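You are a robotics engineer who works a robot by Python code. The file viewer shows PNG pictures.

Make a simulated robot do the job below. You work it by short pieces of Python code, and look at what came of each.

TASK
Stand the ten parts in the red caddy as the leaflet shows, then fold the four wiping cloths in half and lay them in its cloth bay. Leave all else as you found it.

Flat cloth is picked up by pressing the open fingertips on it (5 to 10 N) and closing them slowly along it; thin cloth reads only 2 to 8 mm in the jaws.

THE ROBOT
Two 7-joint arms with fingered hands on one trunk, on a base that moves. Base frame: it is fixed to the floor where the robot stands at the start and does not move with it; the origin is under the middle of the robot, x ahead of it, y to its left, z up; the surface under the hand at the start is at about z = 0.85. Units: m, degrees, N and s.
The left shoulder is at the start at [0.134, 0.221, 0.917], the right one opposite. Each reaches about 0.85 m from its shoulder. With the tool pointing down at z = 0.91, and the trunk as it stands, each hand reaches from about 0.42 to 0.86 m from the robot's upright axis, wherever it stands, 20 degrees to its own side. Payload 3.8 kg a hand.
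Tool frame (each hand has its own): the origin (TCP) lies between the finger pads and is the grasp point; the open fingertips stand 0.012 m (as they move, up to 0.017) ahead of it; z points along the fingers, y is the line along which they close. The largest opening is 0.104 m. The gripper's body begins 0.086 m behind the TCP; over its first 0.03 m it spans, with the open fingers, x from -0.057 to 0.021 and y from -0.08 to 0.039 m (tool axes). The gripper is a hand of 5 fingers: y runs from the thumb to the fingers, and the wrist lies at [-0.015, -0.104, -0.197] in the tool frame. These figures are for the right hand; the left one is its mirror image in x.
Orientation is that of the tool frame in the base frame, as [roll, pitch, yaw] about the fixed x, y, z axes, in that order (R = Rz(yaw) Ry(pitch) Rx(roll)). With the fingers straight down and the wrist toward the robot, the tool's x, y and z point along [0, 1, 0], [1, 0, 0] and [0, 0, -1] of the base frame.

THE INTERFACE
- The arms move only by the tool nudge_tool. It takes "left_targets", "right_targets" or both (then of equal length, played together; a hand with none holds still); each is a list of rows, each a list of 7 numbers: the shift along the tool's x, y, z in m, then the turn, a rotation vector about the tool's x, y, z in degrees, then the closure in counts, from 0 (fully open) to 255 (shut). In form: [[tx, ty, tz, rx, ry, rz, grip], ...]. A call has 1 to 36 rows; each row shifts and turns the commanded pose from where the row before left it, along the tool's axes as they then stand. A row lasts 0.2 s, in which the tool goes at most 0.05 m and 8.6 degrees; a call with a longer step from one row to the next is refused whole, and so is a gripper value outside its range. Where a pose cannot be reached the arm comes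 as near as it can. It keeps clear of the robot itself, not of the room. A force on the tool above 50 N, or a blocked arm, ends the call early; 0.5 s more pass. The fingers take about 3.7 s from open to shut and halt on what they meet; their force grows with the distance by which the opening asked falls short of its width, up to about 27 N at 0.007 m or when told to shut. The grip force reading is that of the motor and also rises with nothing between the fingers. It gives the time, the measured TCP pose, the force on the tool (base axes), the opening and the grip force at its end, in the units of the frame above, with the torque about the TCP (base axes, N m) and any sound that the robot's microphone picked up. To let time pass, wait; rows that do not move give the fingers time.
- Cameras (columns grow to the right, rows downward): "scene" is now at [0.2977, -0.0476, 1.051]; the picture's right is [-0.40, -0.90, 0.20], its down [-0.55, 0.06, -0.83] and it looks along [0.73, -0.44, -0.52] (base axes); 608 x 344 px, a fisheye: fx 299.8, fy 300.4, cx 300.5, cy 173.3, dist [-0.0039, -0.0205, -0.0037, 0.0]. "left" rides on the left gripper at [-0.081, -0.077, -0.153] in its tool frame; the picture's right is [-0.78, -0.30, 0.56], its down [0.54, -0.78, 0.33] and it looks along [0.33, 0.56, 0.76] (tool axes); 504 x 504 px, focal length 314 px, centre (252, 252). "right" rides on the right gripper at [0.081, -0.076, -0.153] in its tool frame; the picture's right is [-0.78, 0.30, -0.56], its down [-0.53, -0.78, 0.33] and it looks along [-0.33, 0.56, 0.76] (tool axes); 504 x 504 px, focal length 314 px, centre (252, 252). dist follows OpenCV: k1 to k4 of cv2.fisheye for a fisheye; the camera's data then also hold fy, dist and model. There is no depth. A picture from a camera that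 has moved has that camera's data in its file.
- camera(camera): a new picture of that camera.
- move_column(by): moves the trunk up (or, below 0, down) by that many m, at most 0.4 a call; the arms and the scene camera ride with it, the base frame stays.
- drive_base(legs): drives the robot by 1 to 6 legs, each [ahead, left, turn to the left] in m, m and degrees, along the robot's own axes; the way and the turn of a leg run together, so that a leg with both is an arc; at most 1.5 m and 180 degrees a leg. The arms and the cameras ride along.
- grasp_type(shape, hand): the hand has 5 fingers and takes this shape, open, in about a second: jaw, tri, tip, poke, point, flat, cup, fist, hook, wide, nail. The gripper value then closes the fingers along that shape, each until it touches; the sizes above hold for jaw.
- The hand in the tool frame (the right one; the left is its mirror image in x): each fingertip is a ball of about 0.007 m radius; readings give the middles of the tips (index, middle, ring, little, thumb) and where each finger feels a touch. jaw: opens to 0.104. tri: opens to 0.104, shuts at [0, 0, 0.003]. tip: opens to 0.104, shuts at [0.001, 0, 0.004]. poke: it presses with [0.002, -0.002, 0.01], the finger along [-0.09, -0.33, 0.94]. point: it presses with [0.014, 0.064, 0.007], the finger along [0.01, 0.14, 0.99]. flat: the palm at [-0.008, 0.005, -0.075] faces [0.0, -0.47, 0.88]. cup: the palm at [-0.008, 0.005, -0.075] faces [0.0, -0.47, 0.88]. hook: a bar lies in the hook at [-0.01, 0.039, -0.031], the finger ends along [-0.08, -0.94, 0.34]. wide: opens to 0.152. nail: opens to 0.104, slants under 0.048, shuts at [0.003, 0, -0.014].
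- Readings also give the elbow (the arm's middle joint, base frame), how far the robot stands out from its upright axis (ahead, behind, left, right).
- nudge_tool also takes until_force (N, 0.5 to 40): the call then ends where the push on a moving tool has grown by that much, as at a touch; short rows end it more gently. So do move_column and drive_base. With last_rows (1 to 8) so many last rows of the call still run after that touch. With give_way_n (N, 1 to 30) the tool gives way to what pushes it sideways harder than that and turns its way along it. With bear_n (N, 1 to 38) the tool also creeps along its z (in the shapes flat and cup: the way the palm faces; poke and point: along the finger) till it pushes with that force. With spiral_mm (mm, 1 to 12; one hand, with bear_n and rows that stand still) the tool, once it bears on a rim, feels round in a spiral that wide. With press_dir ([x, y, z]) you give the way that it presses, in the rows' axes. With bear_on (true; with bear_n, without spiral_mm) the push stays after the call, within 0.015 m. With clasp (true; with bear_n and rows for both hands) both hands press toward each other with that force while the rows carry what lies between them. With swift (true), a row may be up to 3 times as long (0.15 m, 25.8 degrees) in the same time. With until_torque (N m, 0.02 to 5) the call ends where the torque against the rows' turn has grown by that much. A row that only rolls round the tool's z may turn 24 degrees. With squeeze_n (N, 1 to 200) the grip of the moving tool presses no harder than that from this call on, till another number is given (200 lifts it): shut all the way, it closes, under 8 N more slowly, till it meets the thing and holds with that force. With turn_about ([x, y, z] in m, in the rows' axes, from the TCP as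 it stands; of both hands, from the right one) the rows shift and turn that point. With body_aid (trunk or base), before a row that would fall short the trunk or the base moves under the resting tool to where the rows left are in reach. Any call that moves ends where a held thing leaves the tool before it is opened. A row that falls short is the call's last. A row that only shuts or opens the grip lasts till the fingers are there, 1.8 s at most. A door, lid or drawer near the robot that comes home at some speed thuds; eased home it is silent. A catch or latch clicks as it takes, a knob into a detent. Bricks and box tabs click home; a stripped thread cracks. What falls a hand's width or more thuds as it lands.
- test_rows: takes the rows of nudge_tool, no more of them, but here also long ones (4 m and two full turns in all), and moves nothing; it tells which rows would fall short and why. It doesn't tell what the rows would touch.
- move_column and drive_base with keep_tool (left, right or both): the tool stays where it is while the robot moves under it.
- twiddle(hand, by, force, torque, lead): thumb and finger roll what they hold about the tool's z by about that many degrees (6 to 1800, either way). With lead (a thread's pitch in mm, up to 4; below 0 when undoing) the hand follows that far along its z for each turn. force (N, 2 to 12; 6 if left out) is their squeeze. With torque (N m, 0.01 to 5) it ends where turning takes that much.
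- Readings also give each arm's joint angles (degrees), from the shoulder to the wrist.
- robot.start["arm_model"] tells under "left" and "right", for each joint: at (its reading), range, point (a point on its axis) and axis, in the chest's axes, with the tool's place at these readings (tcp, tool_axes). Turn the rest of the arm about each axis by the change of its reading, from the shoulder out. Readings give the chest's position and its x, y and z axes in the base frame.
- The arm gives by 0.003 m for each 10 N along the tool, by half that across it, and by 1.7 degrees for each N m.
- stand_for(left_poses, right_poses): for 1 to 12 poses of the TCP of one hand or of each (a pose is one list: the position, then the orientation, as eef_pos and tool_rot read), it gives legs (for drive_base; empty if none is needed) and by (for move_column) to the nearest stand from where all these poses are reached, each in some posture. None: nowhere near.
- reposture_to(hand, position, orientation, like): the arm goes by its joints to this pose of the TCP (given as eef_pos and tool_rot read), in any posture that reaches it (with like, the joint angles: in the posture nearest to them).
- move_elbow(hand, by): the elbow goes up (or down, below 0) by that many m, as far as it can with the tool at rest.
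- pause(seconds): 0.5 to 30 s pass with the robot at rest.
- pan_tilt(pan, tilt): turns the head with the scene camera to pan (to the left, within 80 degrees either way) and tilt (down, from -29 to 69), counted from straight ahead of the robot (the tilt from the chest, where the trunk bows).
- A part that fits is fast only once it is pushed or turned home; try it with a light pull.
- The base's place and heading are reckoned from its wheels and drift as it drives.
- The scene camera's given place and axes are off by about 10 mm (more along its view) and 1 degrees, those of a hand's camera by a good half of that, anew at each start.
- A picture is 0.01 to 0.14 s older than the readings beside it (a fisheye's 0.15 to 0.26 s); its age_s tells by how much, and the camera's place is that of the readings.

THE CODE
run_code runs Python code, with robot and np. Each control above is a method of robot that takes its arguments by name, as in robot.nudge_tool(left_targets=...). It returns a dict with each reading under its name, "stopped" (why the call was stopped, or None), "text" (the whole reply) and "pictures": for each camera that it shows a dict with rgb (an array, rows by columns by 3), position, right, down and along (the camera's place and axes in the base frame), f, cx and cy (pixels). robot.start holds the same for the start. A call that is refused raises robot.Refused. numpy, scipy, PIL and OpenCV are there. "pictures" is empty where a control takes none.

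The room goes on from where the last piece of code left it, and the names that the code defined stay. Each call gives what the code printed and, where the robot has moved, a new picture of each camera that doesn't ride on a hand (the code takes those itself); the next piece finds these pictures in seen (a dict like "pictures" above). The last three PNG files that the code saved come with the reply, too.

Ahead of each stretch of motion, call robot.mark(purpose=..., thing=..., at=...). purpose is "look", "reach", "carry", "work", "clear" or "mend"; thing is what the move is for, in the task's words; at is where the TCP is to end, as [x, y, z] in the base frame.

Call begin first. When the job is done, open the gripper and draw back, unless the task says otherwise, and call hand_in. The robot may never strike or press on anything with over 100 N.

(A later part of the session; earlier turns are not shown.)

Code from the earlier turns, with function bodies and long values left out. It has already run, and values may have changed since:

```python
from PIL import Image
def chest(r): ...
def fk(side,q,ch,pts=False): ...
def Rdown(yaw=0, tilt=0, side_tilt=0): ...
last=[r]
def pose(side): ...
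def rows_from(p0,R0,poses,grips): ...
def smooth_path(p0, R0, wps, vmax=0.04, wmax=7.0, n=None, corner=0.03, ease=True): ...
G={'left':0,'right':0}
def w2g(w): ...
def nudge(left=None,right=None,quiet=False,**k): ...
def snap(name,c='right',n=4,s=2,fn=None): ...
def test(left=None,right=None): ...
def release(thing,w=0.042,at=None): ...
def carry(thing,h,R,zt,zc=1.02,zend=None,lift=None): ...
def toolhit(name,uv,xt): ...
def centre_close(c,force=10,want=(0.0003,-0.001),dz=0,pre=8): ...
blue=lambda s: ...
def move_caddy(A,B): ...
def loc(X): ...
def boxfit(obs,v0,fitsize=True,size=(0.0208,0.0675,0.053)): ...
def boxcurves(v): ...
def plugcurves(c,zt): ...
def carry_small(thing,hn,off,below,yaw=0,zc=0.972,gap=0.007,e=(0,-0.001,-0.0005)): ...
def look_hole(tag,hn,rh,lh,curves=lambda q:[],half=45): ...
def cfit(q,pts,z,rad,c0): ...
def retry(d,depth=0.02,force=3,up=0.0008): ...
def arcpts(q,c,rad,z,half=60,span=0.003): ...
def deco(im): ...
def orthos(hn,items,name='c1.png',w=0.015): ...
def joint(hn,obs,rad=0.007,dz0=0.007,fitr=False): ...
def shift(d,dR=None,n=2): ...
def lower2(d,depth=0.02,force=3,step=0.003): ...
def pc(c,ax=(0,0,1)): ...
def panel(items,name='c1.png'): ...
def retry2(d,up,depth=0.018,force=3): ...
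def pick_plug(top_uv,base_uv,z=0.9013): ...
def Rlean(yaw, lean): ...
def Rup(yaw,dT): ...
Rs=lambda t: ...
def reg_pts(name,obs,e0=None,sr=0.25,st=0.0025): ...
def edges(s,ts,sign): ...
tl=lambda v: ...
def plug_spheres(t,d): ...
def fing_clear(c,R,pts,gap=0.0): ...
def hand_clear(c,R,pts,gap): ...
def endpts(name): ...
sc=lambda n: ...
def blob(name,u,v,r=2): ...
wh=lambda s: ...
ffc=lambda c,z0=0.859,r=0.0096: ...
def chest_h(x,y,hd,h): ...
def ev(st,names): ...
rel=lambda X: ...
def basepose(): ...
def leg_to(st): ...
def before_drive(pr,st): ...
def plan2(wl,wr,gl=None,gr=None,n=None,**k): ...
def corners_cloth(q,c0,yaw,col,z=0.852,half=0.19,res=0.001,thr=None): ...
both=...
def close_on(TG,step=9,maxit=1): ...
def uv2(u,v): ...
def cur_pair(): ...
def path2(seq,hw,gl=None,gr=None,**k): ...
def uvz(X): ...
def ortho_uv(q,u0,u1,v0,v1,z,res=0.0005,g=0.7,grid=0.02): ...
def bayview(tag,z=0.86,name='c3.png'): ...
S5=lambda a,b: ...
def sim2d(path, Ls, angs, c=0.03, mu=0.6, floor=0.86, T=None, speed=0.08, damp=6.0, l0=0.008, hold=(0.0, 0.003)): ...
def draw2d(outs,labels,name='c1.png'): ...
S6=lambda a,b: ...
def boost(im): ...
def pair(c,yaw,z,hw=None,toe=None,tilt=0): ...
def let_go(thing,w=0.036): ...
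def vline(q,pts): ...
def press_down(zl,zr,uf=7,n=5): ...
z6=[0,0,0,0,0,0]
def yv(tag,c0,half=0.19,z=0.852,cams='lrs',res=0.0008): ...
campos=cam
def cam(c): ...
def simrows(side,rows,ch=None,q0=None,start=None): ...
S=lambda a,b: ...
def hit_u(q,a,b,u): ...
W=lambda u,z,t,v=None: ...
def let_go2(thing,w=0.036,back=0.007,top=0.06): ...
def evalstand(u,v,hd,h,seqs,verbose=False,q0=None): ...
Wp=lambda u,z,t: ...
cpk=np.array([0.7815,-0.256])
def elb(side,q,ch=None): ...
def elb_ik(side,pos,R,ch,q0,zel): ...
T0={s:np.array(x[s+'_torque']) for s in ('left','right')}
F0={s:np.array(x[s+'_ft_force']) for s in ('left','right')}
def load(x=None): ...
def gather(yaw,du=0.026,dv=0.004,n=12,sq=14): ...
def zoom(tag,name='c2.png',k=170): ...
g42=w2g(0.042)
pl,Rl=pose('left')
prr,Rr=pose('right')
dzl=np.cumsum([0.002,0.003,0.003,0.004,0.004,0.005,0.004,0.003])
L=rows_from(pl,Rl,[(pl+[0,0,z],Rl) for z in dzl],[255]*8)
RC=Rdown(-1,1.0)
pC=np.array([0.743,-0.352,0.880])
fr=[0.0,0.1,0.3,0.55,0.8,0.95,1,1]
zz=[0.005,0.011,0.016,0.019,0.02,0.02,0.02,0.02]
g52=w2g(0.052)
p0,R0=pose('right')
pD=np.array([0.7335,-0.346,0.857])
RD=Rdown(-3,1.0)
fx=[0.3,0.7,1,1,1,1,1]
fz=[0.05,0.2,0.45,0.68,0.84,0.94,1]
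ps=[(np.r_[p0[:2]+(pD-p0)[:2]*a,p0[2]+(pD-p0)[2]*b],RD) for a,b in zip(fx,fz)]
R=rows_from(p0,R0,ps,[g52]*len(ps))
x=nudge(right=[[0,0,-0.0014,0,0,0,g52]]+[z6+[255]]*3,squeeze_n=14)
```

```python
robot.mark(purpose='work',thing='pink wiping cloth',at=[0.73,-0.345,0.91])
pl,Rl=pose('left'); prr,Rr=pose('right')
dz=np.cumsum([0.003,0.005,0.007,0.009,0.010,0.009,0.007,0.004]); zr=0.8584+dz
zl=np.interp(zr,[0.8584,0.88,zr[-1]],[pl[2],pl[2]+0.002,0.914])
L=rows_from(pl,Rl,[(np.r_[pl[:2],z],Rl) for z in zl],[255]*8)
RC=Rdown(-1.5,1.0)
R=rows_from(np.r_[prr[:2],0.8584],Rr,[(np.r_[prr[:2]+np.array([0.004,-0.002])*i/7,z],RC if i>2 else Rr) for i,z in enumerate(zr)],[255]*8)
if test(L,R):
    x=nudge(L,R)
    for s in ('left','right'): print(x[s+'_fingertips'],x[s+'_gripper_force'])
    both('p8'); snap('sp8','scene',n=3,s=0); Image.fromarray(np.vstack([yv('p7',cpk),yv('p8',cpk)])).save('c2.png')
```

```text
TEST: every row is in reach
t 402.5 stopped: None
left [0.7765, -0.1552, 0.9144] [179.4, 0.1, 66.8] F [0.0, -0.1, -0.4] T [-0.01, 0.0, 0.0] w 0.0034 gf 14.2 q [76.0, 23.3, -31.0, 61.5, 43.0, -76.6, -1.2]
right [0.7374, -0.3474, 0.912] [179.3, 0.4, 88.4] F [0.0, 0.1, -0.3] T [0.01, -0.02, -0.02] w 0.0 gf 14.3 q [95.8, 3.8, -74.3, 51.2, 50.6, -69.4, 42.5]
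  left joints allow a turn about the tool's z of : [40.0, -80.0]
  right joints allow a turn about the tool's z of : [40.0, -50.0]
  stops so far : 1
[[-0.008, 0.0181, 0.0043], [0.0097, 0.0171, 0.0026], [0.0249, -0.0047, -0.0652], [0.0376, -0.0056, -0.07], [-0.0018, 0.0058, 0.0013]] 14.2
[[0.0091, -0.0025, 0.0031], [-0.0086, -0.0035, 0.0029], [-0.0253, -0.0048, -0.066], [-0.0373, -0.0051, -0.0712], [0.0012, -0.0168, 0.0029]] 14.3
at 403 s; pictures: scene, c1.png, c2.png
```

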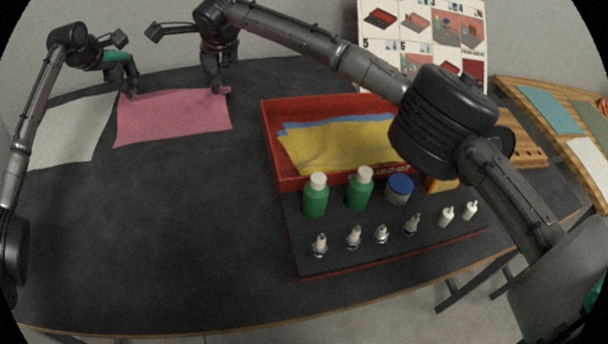

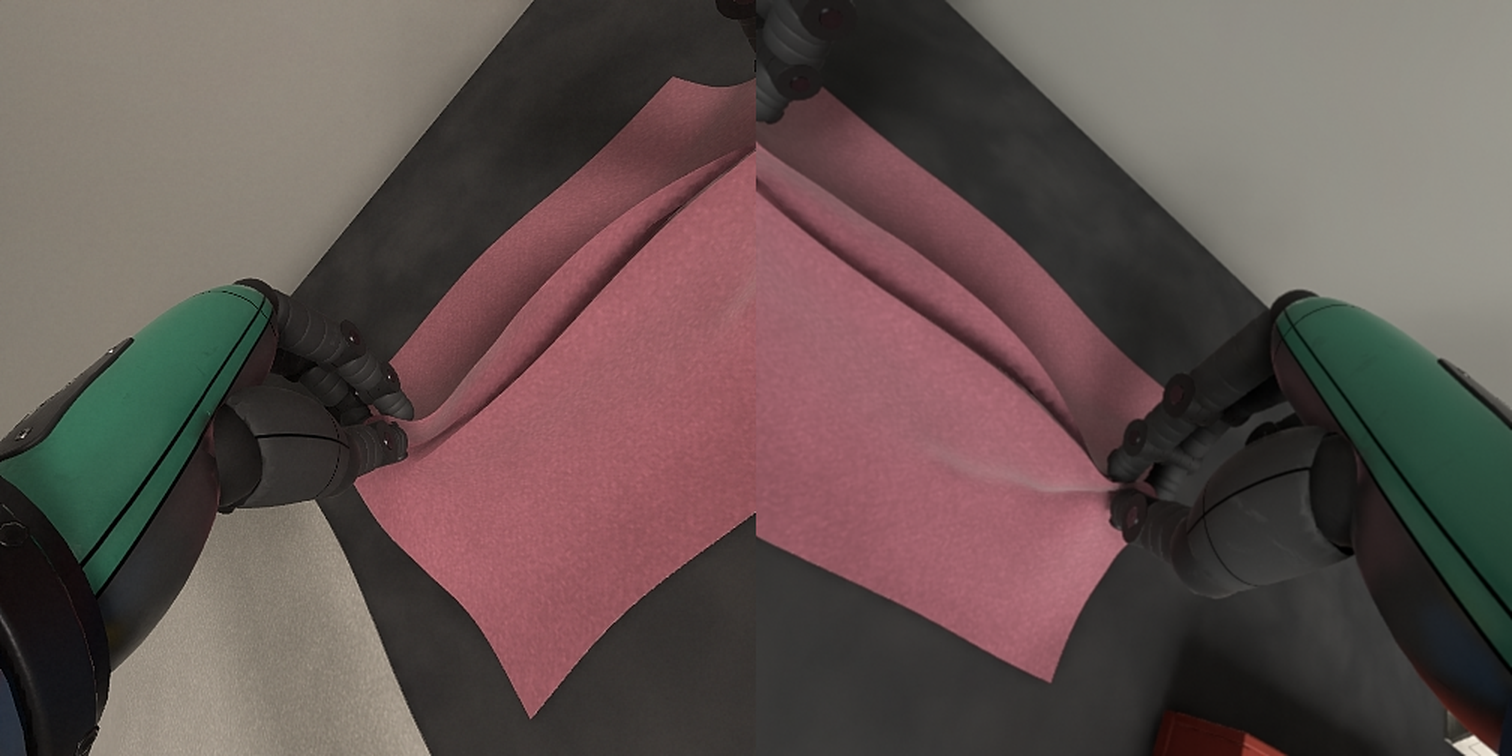

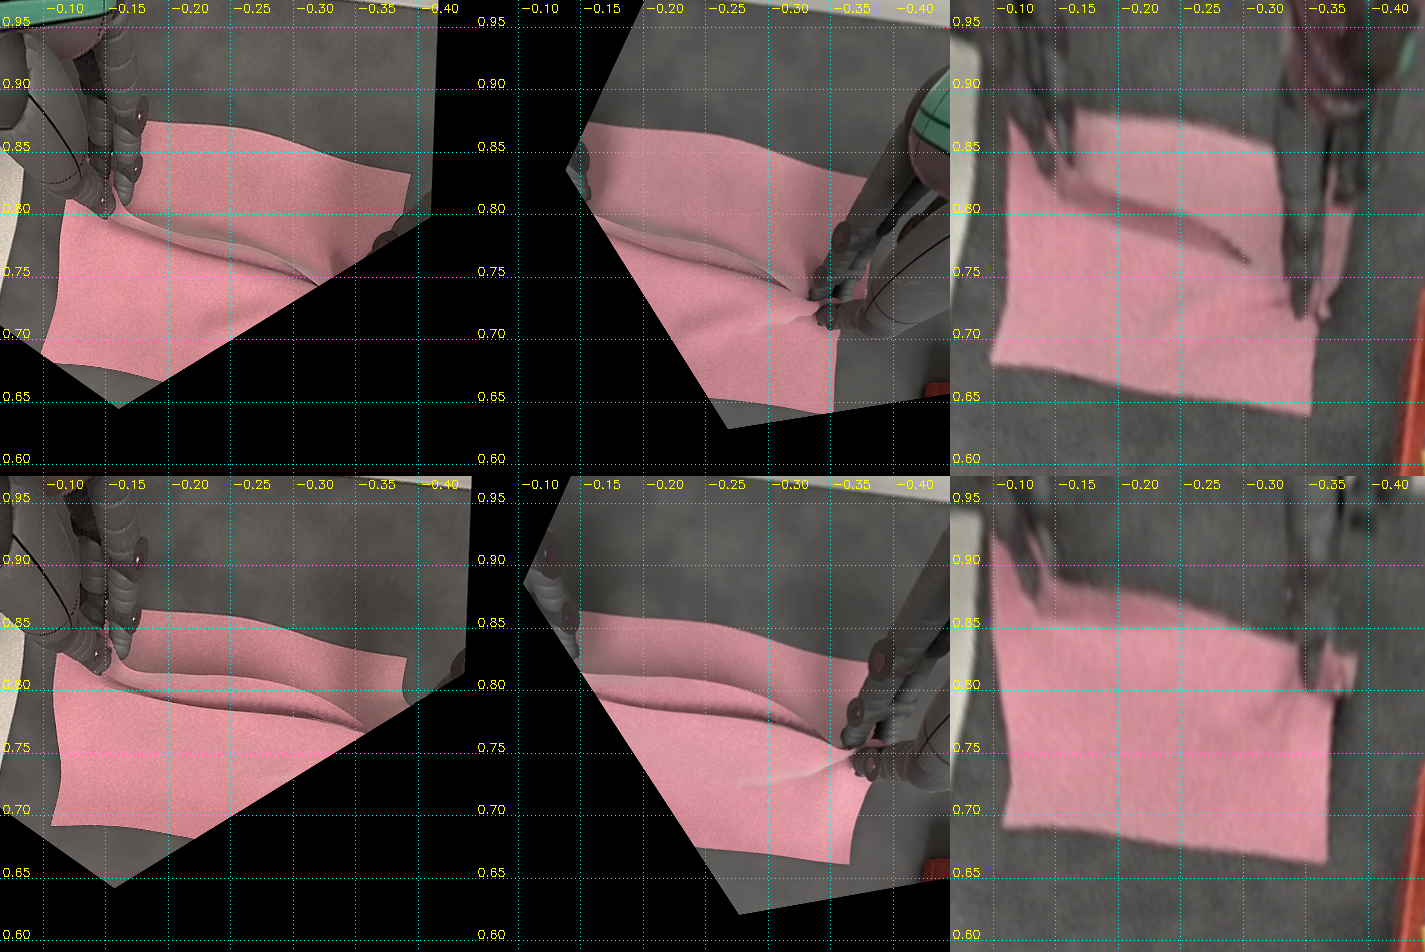

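```python
robot.mark(purpose='mend',thing='pink wiping cloth',at=[0.745,-0.35,0.905])
p0,R0=pose('right'); g28=w2g(0.03)
d=[([0.003,-0.0005,-0.003],255),([0.009,-0.001,-0.010],255),([0.014,-0.002,-0.017],255),([0.016,-0.002,-0.020],g28),([0.016,-0.002,-0.020],g28),([0.016,-0.002,-0.018],g28),([0.015,-0.002,-0.012],g28),([0.012,-0.002,-0.004],g28),([0.008,-0.001,0.002],g28)]
R=rows_from(p0,R0,[(p0+np.array(a),R0) for a,g in d],[g for a,g in d])
x=nudge(right=R)
for s in ('left','right'): print(x[s+'_fingertips'],x[s+'_gripper_force'])
both('p9'); snap('sp9','scene',n=3,s=0); Image.fromarray(np.vstack([yv('p8',cpk),yv('p9',cpk)])).save('c2.png')
```

```text
t 405.3 stopped: None
right [0.7458, -0.3488, 0.9143] [179.3, 0.4, 88.3] F [0.1, -0.2, -0.2] T [0.03, 0.0, -0.01] w 0.028 gf 0.0 q [96.2, 1.7, -73.2, 46.7, 50.6, -68.5, 40.2]
  right joints allow a turn about the tool's z of : [30.0, -40.0]
  stops so far : 1
[[-0.008, 0.0181, 0.0043], [0.0097, 0.0171, 0.0026], [0.0249, -0.0047, -0.0652], [0.0376, -0.0056, -0.07], [-0.0018, 0.0058, 0.0013]] 14.0
[[0.0086, 0.0219, 0.004], [-0.0091, 0.0218, 0.0041], [-0.0251, -0.0073, -0.0567], [-0.0363, -0.0076, -0.0619], [-0.0001, -0.0231, 0.0033]] 0.0
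at 405 s; pictures: scene, c1.png, c2.png
```

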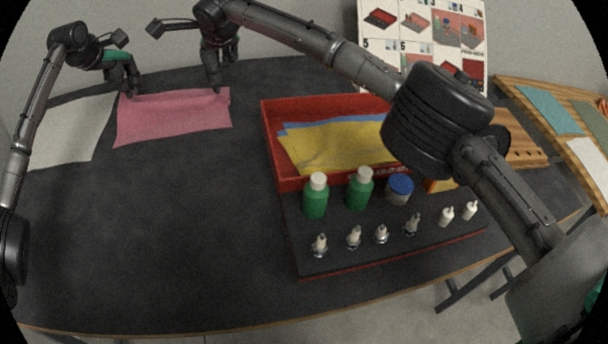

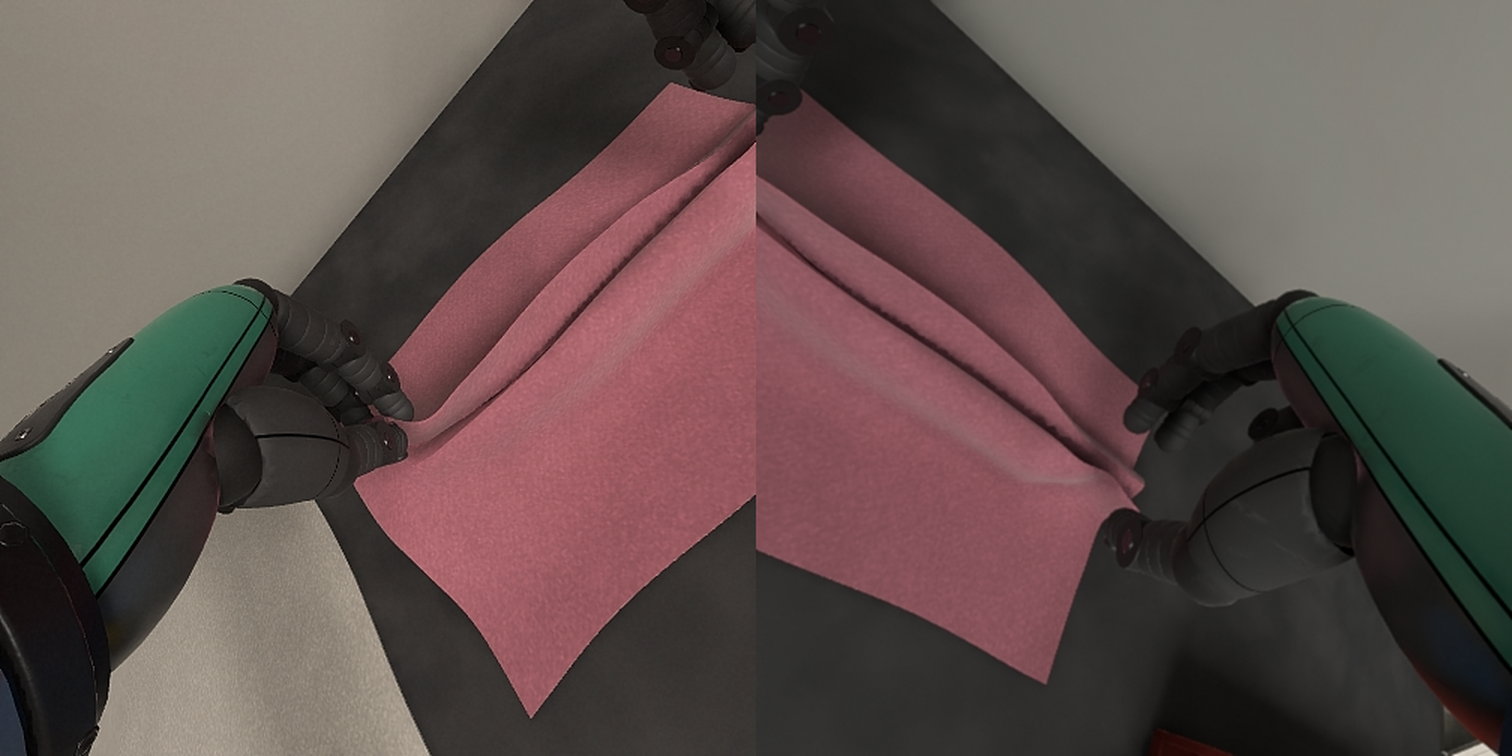

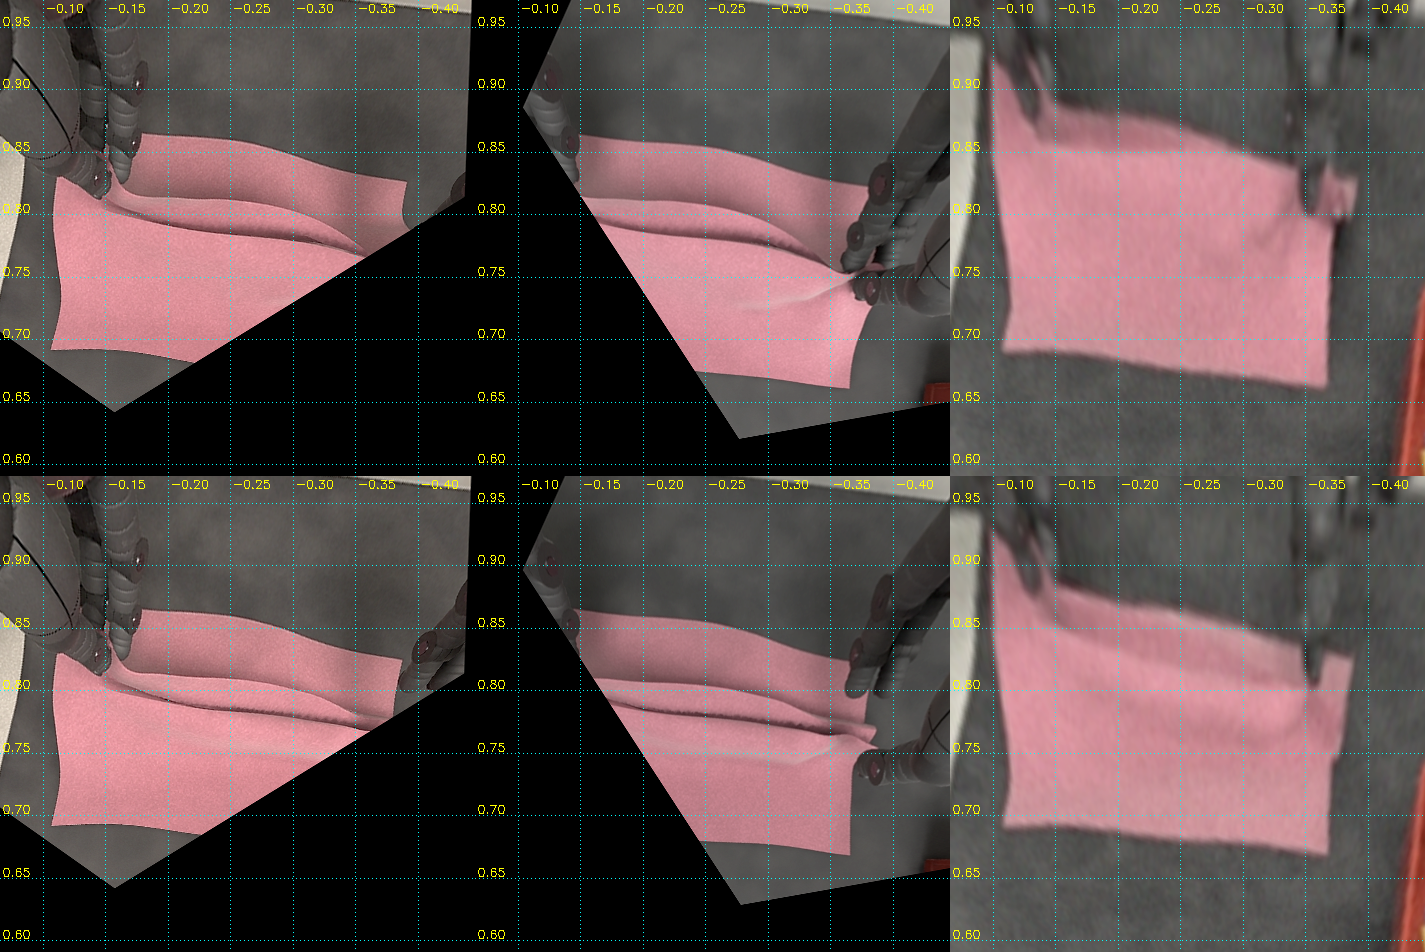

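```python
g44=w2g(0.044)
p0,R0=pose('right'); pD=np.array([0.7455,-0.347,0.8572]); RD=Rdown(-4,0.0)
F0['right']=np.array(last[0]['right_ft_force']); T0['right']=np.array(last[0]['right_torque'])
fz=[0.05,0.2,0.42,0.64,0.8,0.9,0.96,1]
ps=[(p0+(pD-p0)*b,RD) for b in fz]
R=rows_from(p0,R0,ps,[g44]*len(ps))
if test(None,R):
    x=nudge(right=R); load(); both('p10')
```

```text
TEST: every row is in reach
t 407.1 stopped: None
right [0.7454, -0.346, 0.8616] [179.6, -0.3, 86.4] F [0.1, -0.5, 7.3] T [0.03, 0.24, 0.01] w 0.0412 gf 0.1 q [92.5, 0.8, -76.9, 44.8, 49.4, -63.8, 44.3]
  right joints allow a turn about the tool's z of : [30.0, -40.0]
  stops so far : 1
left Fz -0.1 thumb share 1.92 z 0.9147 rot [179.3, 0.0, 66.8]
right Fz 7.5 thumb share 1.04 z 0.8616 rot [179.6, -0.3, 86.4]
at 407 s; pictures: scene, c1.png
```

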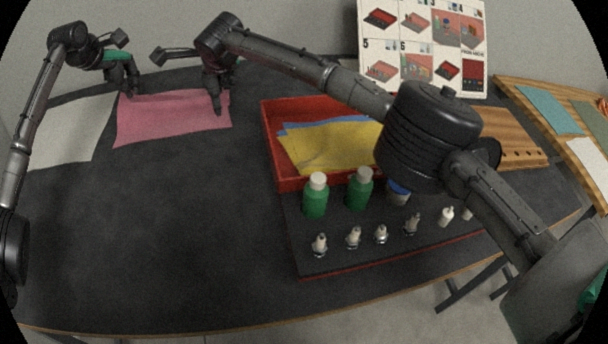

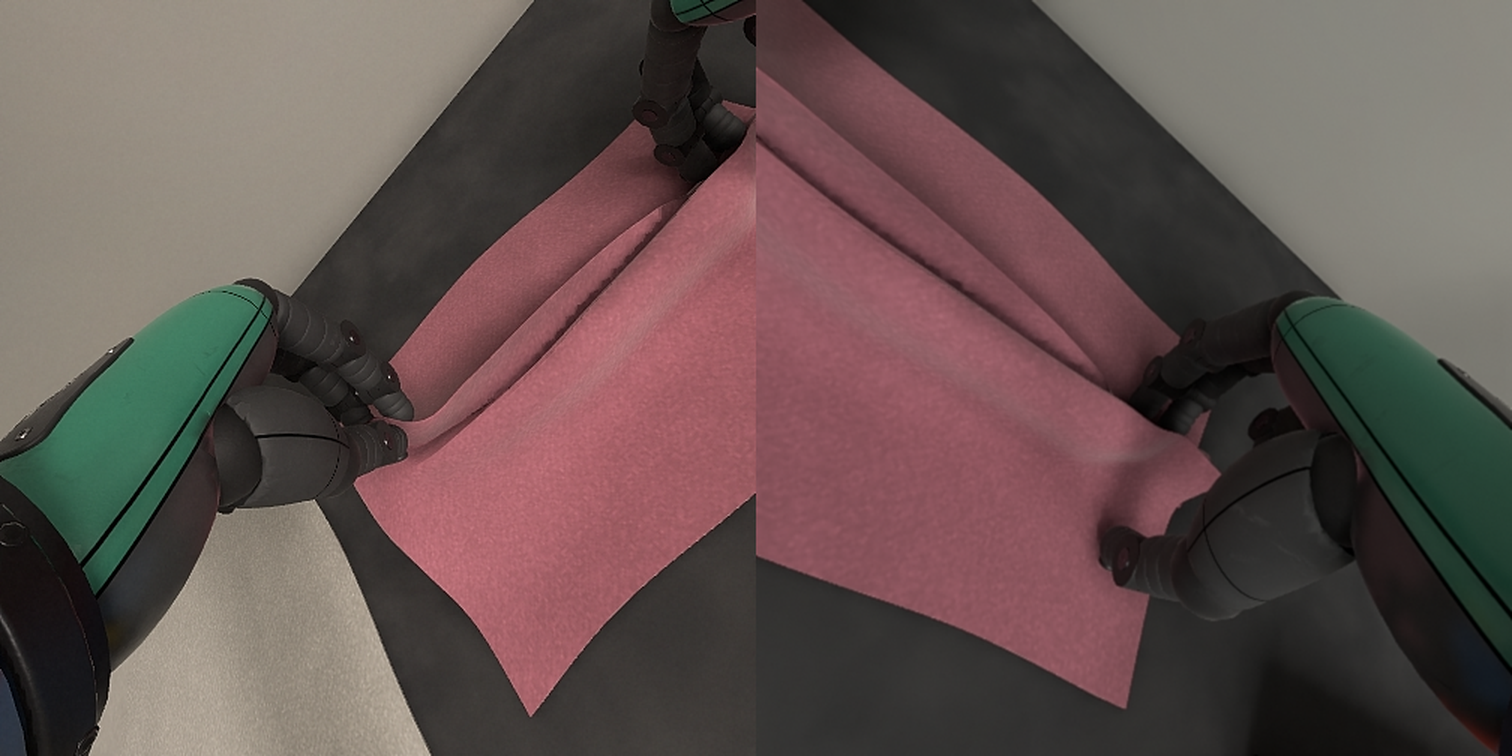

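```python
x=nudge(right=[[0,0,0,0.5,0,0,g44]]*2); load()
```

```text
t 408.0 stopped: None
right [0.7464, -0.3458, 0.8607] [-179.6, -0.2, 86.3] F [0.5, -0.7, 5.4] T [0.0, -0.08, 0.02] w 0.0459 gf 0.0 q [92.7, -0.2, -76.5, 43.0, 50.0, -64.0, 43.2]
  right joints allow a turn about the tool's z of : [20.0, -40.0]
  stops so far : 1
left Fz -0.3 thumb share -12.27 z 0.9141 rot [179.4, 0.1, 66.8]
right Fz 5.6 thumb share 0.26 z 0.8607 rot [-179.6, -0.2, 86.3]
at 408 s; pictures: scene
```

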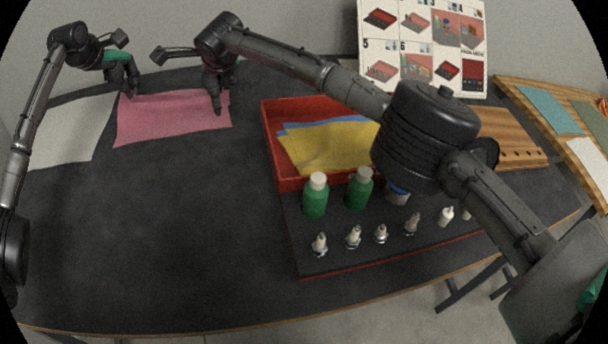

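```python
x=nudge(right=[[0,0,0.0012,-0.28,0,0,g44]]+[z6+[w2g(0.102)]]*2); load()
for s in ('left','right'): print(x[s+'_fingertips'],x[s+'_gripper_force'])
both('p11'); snap('sp11','scene',n=3,s=0); Image.fromarray(np.vstack([yv('p9',cpk),yv('p11',cpk)])).save('c2.png')
```

```text
t 409.9 stopped: None
right [0.747, -0.3458, 0.8597] [-179.9, -0.2, 86.3] F [3.1, -0.4, 5.4] T [-0.05, -0.31, 0.01] w 0.0983 gf 0.0 q [92.5, 0.0, -76.6, 43.3, 49.7, -63.8, 43.5]
  left_mean force : [-0.21, -0.06, -0.34]
  right_mean force : [2.04, -0.21, 4.5]
  right joints allow a turn about the tool's z of : [20.0, -40.0]
  stops so far : 1
left Fz -0.1 thumb share 1.56 z 0.9143 rot [179.4, 0.1, 66.8]
right Fz 5.6 thumb share 0.07 z 0.8597 rot [-179.9, -0.2, 86.3]
[[-0.008, 0.0181, 0.0043], [0.0097, 0.0171, 0.0026], [0.0249, -0.0047, -0.0652], [0.0376, -0.0056, -0.07], [-0.0018, 0.0058, 0.0013]] 14.6
[[0.0092, 0.0572, 0.0038], [-0.0083, 0.062, 0.0028], [-0.0251, -0.0073, -0.0567], [-0.0363, -0.0076, -0.0619], [-0.0005, -0.0586, 0.0027]] 0.0
at 410 s; pictures: scene, c1.png, c2.png
```

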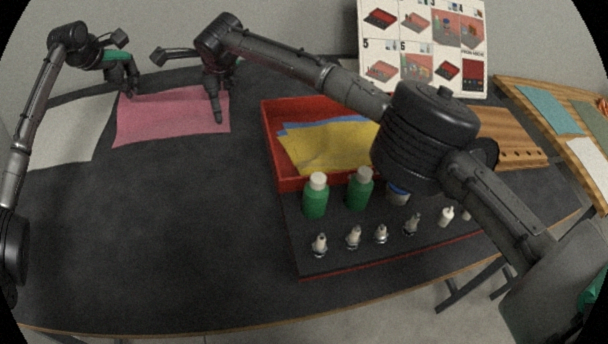

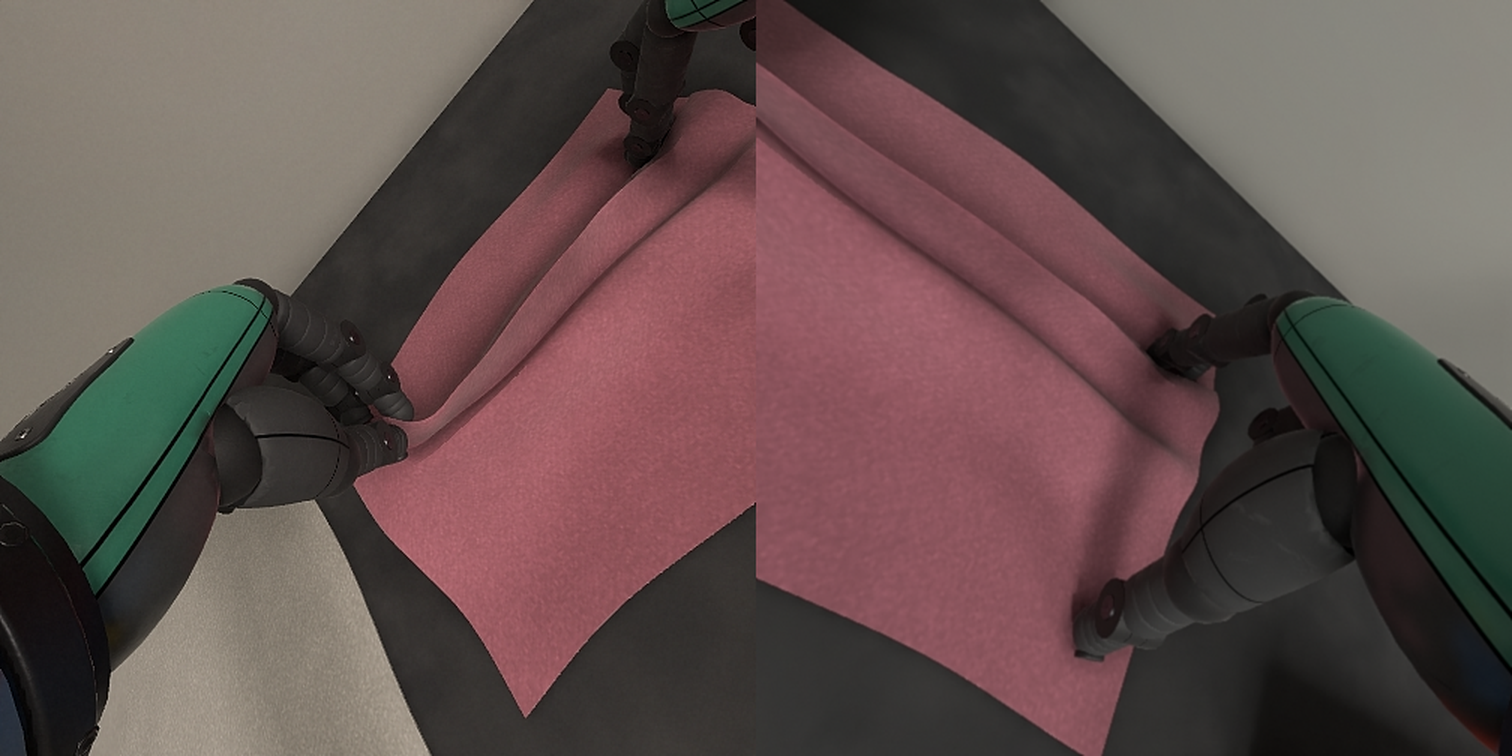

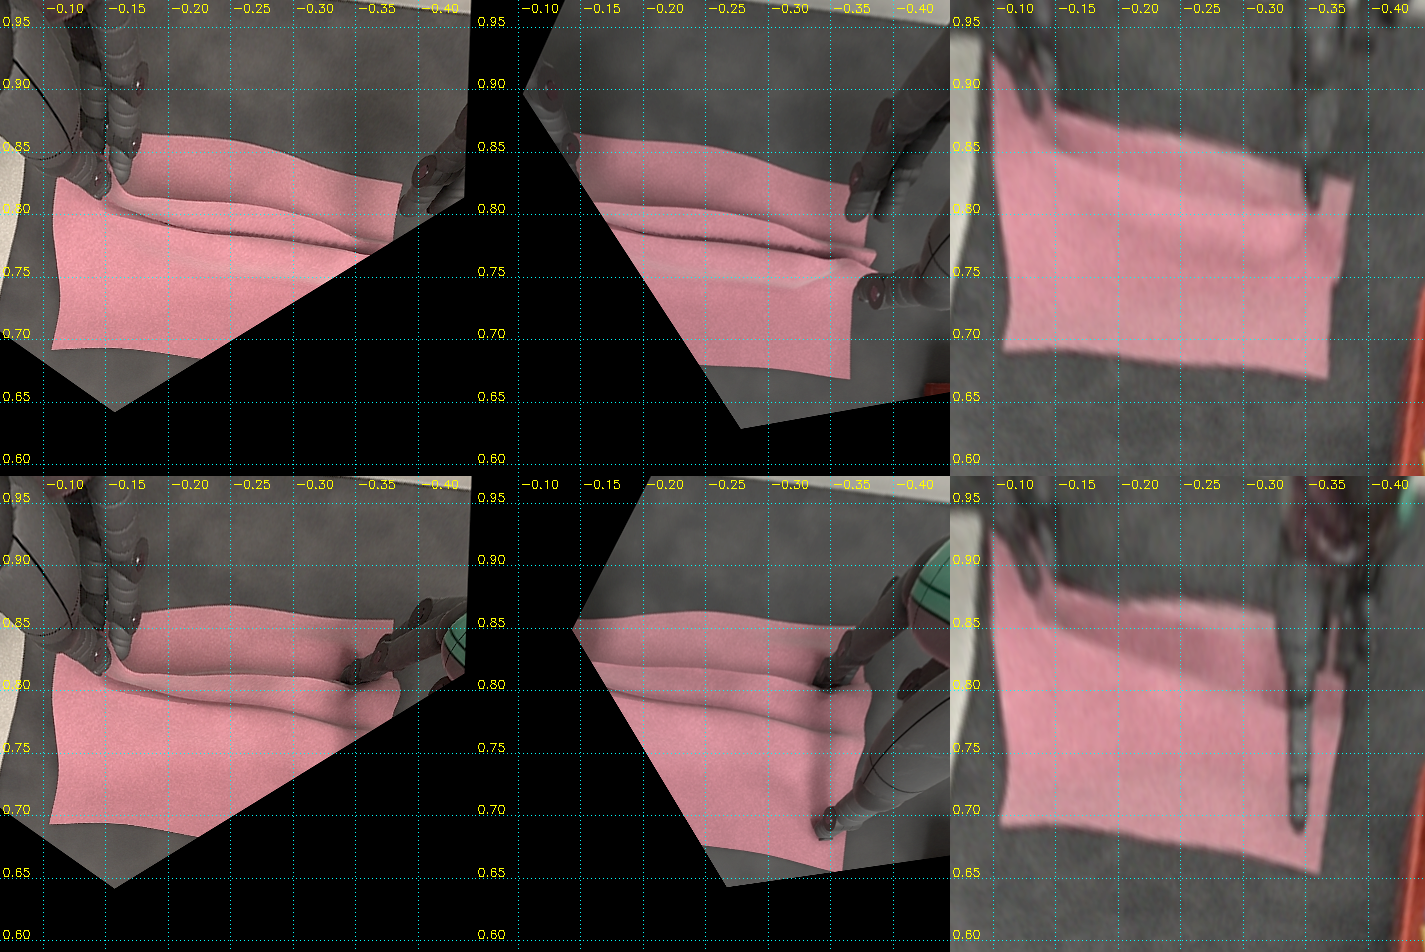

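```python
p0,R0=pose('right'); gO=G['right']
th=np.array([-0.0005,-0.0586,0.0027]); t0=p0+R0@th
lp=pose('left')[0]+pose('left')[1]@np.array([0,0.012,0.003])
rad=np.linalg.norm((t0-lp)[:2]); a0=np.arctan2(t0[0]-lp[0],-(t0[1]-lp[1]))
ps=[]
for tl in (3,8,12): 
    Rt=Rdown(-3.7,tl); ps.append((t0-Rt@th,Rt))
n=8
for f in (1-np.cos(np.linspace(0,np.pi,n+1)[1:]))/2:
    a=a0-0.054/rad*f; Rt=Rdown(-3.7-3*f,12+2*f)
    tt=np.array([lp[0]+rad*np.sin(a),lp[1]-rad*np.cos(a),t0[2]]); ps.append((tt-Rt@th,Rt))
print(t0,tt,ps[-1][0])
R=rows_from(p0,R0,ps,[gO]*len(ps))
qq=simrows('right',R); print([elb('right',q[:7]).round(3) for q in qq[[2,-1]]],[uvz(fk('right',q[:7],chest(last[0]),True)[2][5]).round(3) for q in qq[[2,-1]]])
print([round(float(np.linalg.norm(campos('left',*pose('left'))-campos('right',*p))),3) for p in ps])
ok=test(None,R)
```

```text
[ 0.6885 -0.3425  0.8571] [ 0.6449 -0.3109  0.8571] [ 0.7008 -0.317   0.8739]
[array([ 0.418, -0.512,  1.04 ]), array([ 0.416, -0.521,  1.034])] [array([ 0.642, -0.27 ,  1.043]), array([ 0.587, -0.24 ,  1.04 ])]
[0.082, 0.085, 0.089, 0.089, 0.089, 0.09, 0.092, 0.094, 0.097, 0.099, 0.099]
TEST: every row is in reach
at 410 s; pictures: scene
```

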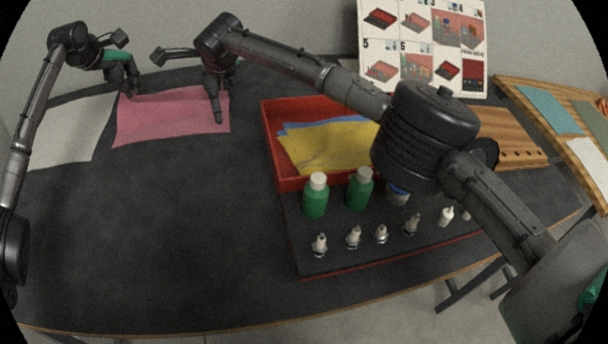

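```python
x=nudge(right=R)
for s in ('left','right'): print(x[s+'_fingertips'],x[s+'_gripper_force'],uvz(np.array(x[s+'_elbow'])).round(3))
both('p12'); snap('sp12','scene',n=3,s=0); Image.fromarray(np.vstack([yv('p11',cpk),yv('p12',cpk)])).save('c2.png')
```

```text
t 412.5 stopped: None
right [0.7005, -0.3188, 0.8737] [166.7, 0.2, 83.3] F [2.2, -2.2, 4.1] T [-0.01, 0.16, 0.07] w 0.0932 gf 0.0 q [90.0, 11.0, -82.5, 75.6, 30.9, -70.9, 70.2]
  right joints allow a turn about the tool's z of : [60.0, -100.0]
  stops so far : 1
[[-0.008, 0.0181, 0.0043], [0.0097, 0.0171, 0.0026], [0.0249, -0.0047, -0.0652], [0.0376, -0.0056, -0.07], [-0.0018, 0.0058, 0.0013]] 13.4 [0.388 0.048 0.996]
[[0.008, 0.0569, 0.0027], [-0.0087, 0.0568, 0.0047], [-0.0251, -0.0073, -0.0567], [-0.0363, -0.0076, -0.0619], [0.0017, -0.0513, 0.0032]] 0.0 [ 0.418 -0.522  1.037]
at 415 s; pictures: scene, c1.png, c2.png
```

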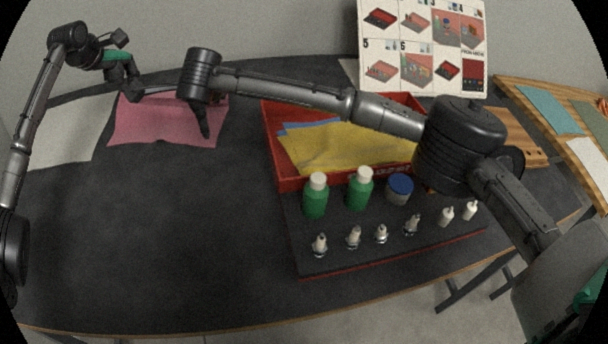

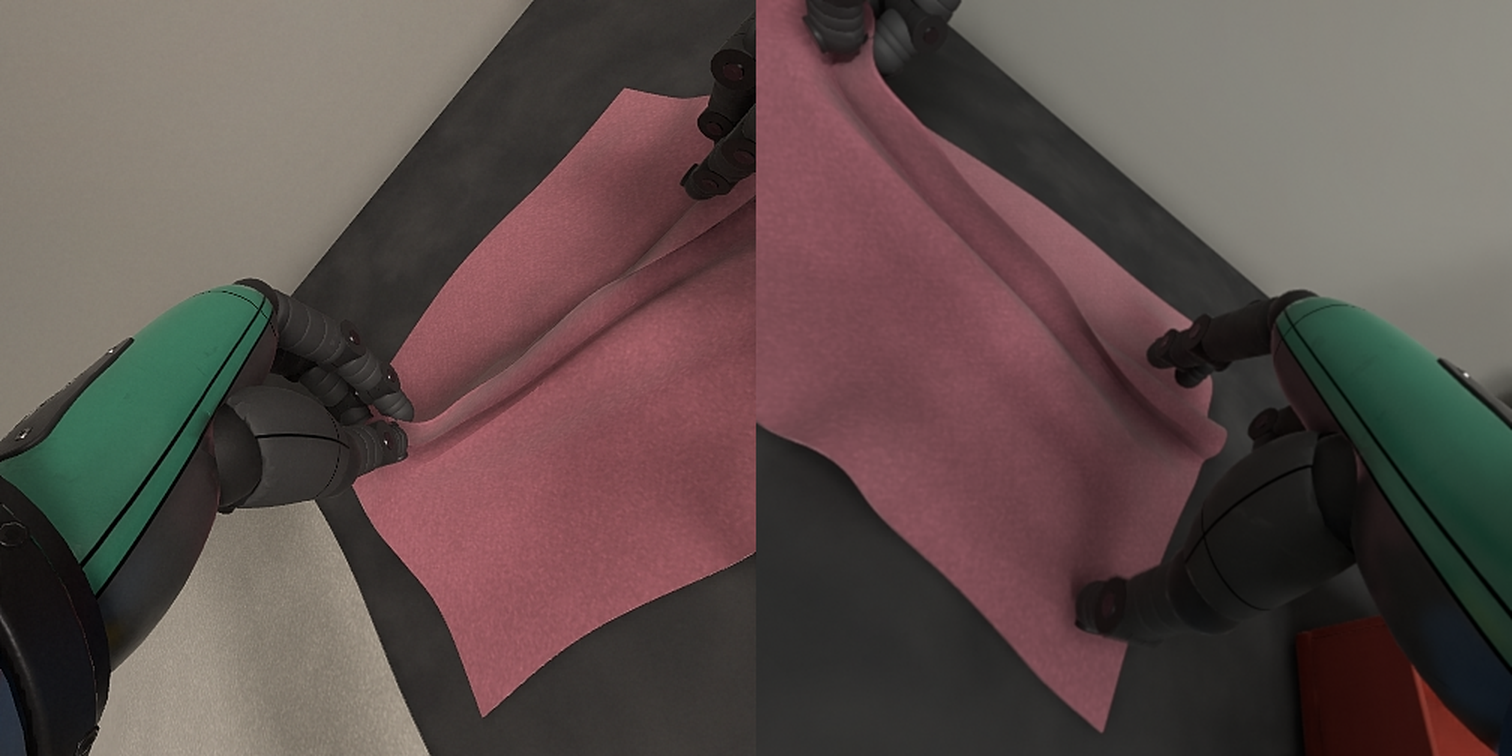

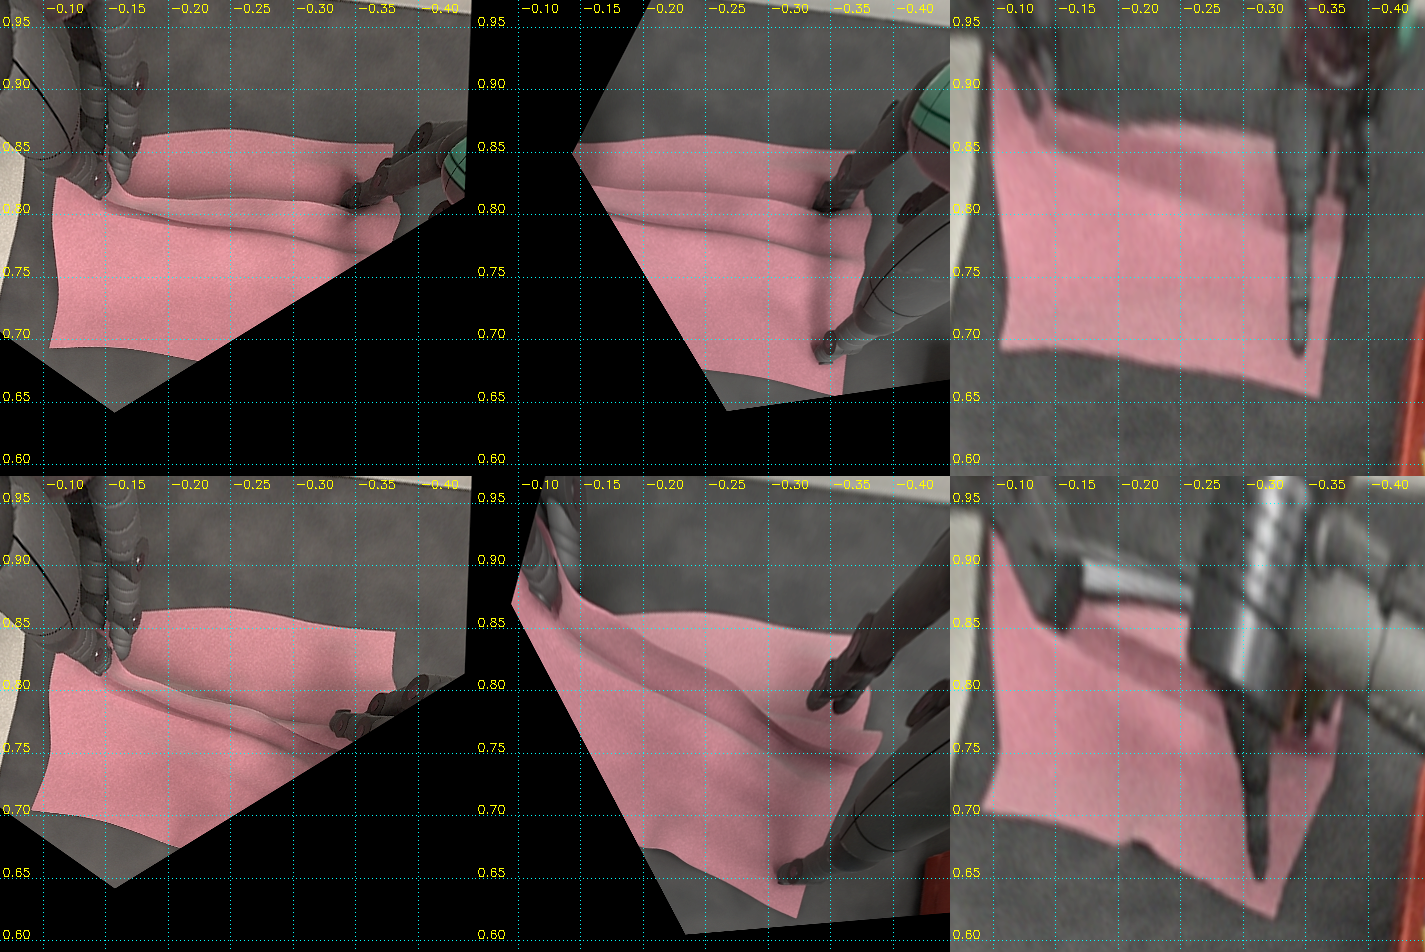

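```python
g46=w2g(0.046)
p0,R0=pose('right'); p0=p0-[0,0,0.003]
pD=np.array([0.7465,-0.342,0.8568]); RD=Rdown(-6,0.0)
wp=[(p0+[0.002,-0.001,0.016],R0),(np.array([0.728,-0.334,0.893]),Rdown(-6,5)),(np.array([0.745,-0.342,0.888]),RD),(pD+[0,0,0.014],RD)]
ps=smooth_path(p0,R0,wp,n=11,corner=0.01)+[(pD+[0,0,z],RD) for z in (0.008,0.004,0.0015,0)]
gs_=[G['right']]+[g46]*(len(ps)-1)
R=rows_from(p0,R0,ps,gs_)
print([round(float(np.linalg.norm(campos('left',*pose('left'))-campos('right',*p))),3) for p in ps])
F0['right']=np.array([0.1,-0.1,-0.25]); T0['right']=np.array([0.02,-0.01,-0.01])
if test(None,R):
    x=nudge(right=R); load(); both('p13'); snap('sp13','scene',n=3,s=0); Image.fromarray(np.vstack([yv('p12',cpk),yv('p13',cpk)])).save('c2.png')
```

```text
[0.098, 0.092, 0.083, 0.074, 0.065, 0.059, 0.057, 0.058, 0.063, 0.067, 0.069, 0.073, 0.076, 0.077, 0.078]
TEST: every row is in reach
t 421.1 stopped: None
right [0.745, -0.3401, 0.8612] [179.8, -0.1, 83.9] F [0.3, -0.3, 8.1] T [0.03, 0.25, -0.03] w 0.0454 gf 0.1 q [92.0, -1.3, -75.4, 43.0, 46.6, -65.4, 46.5]
  right joints allow a turn about the tool's z of : [20.0, -50.0]
  stops so far : 1
left Fz 0.0 thumb share 4.05 z 0.9144 rot [179.3, 0.0, 66.8]
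right Fz 8.3 thumb share 1.02 z 0.8612 rot [179.8, -0.1, 83.9]
at 421 s; pictures: scene, c1.png, c2.png
```

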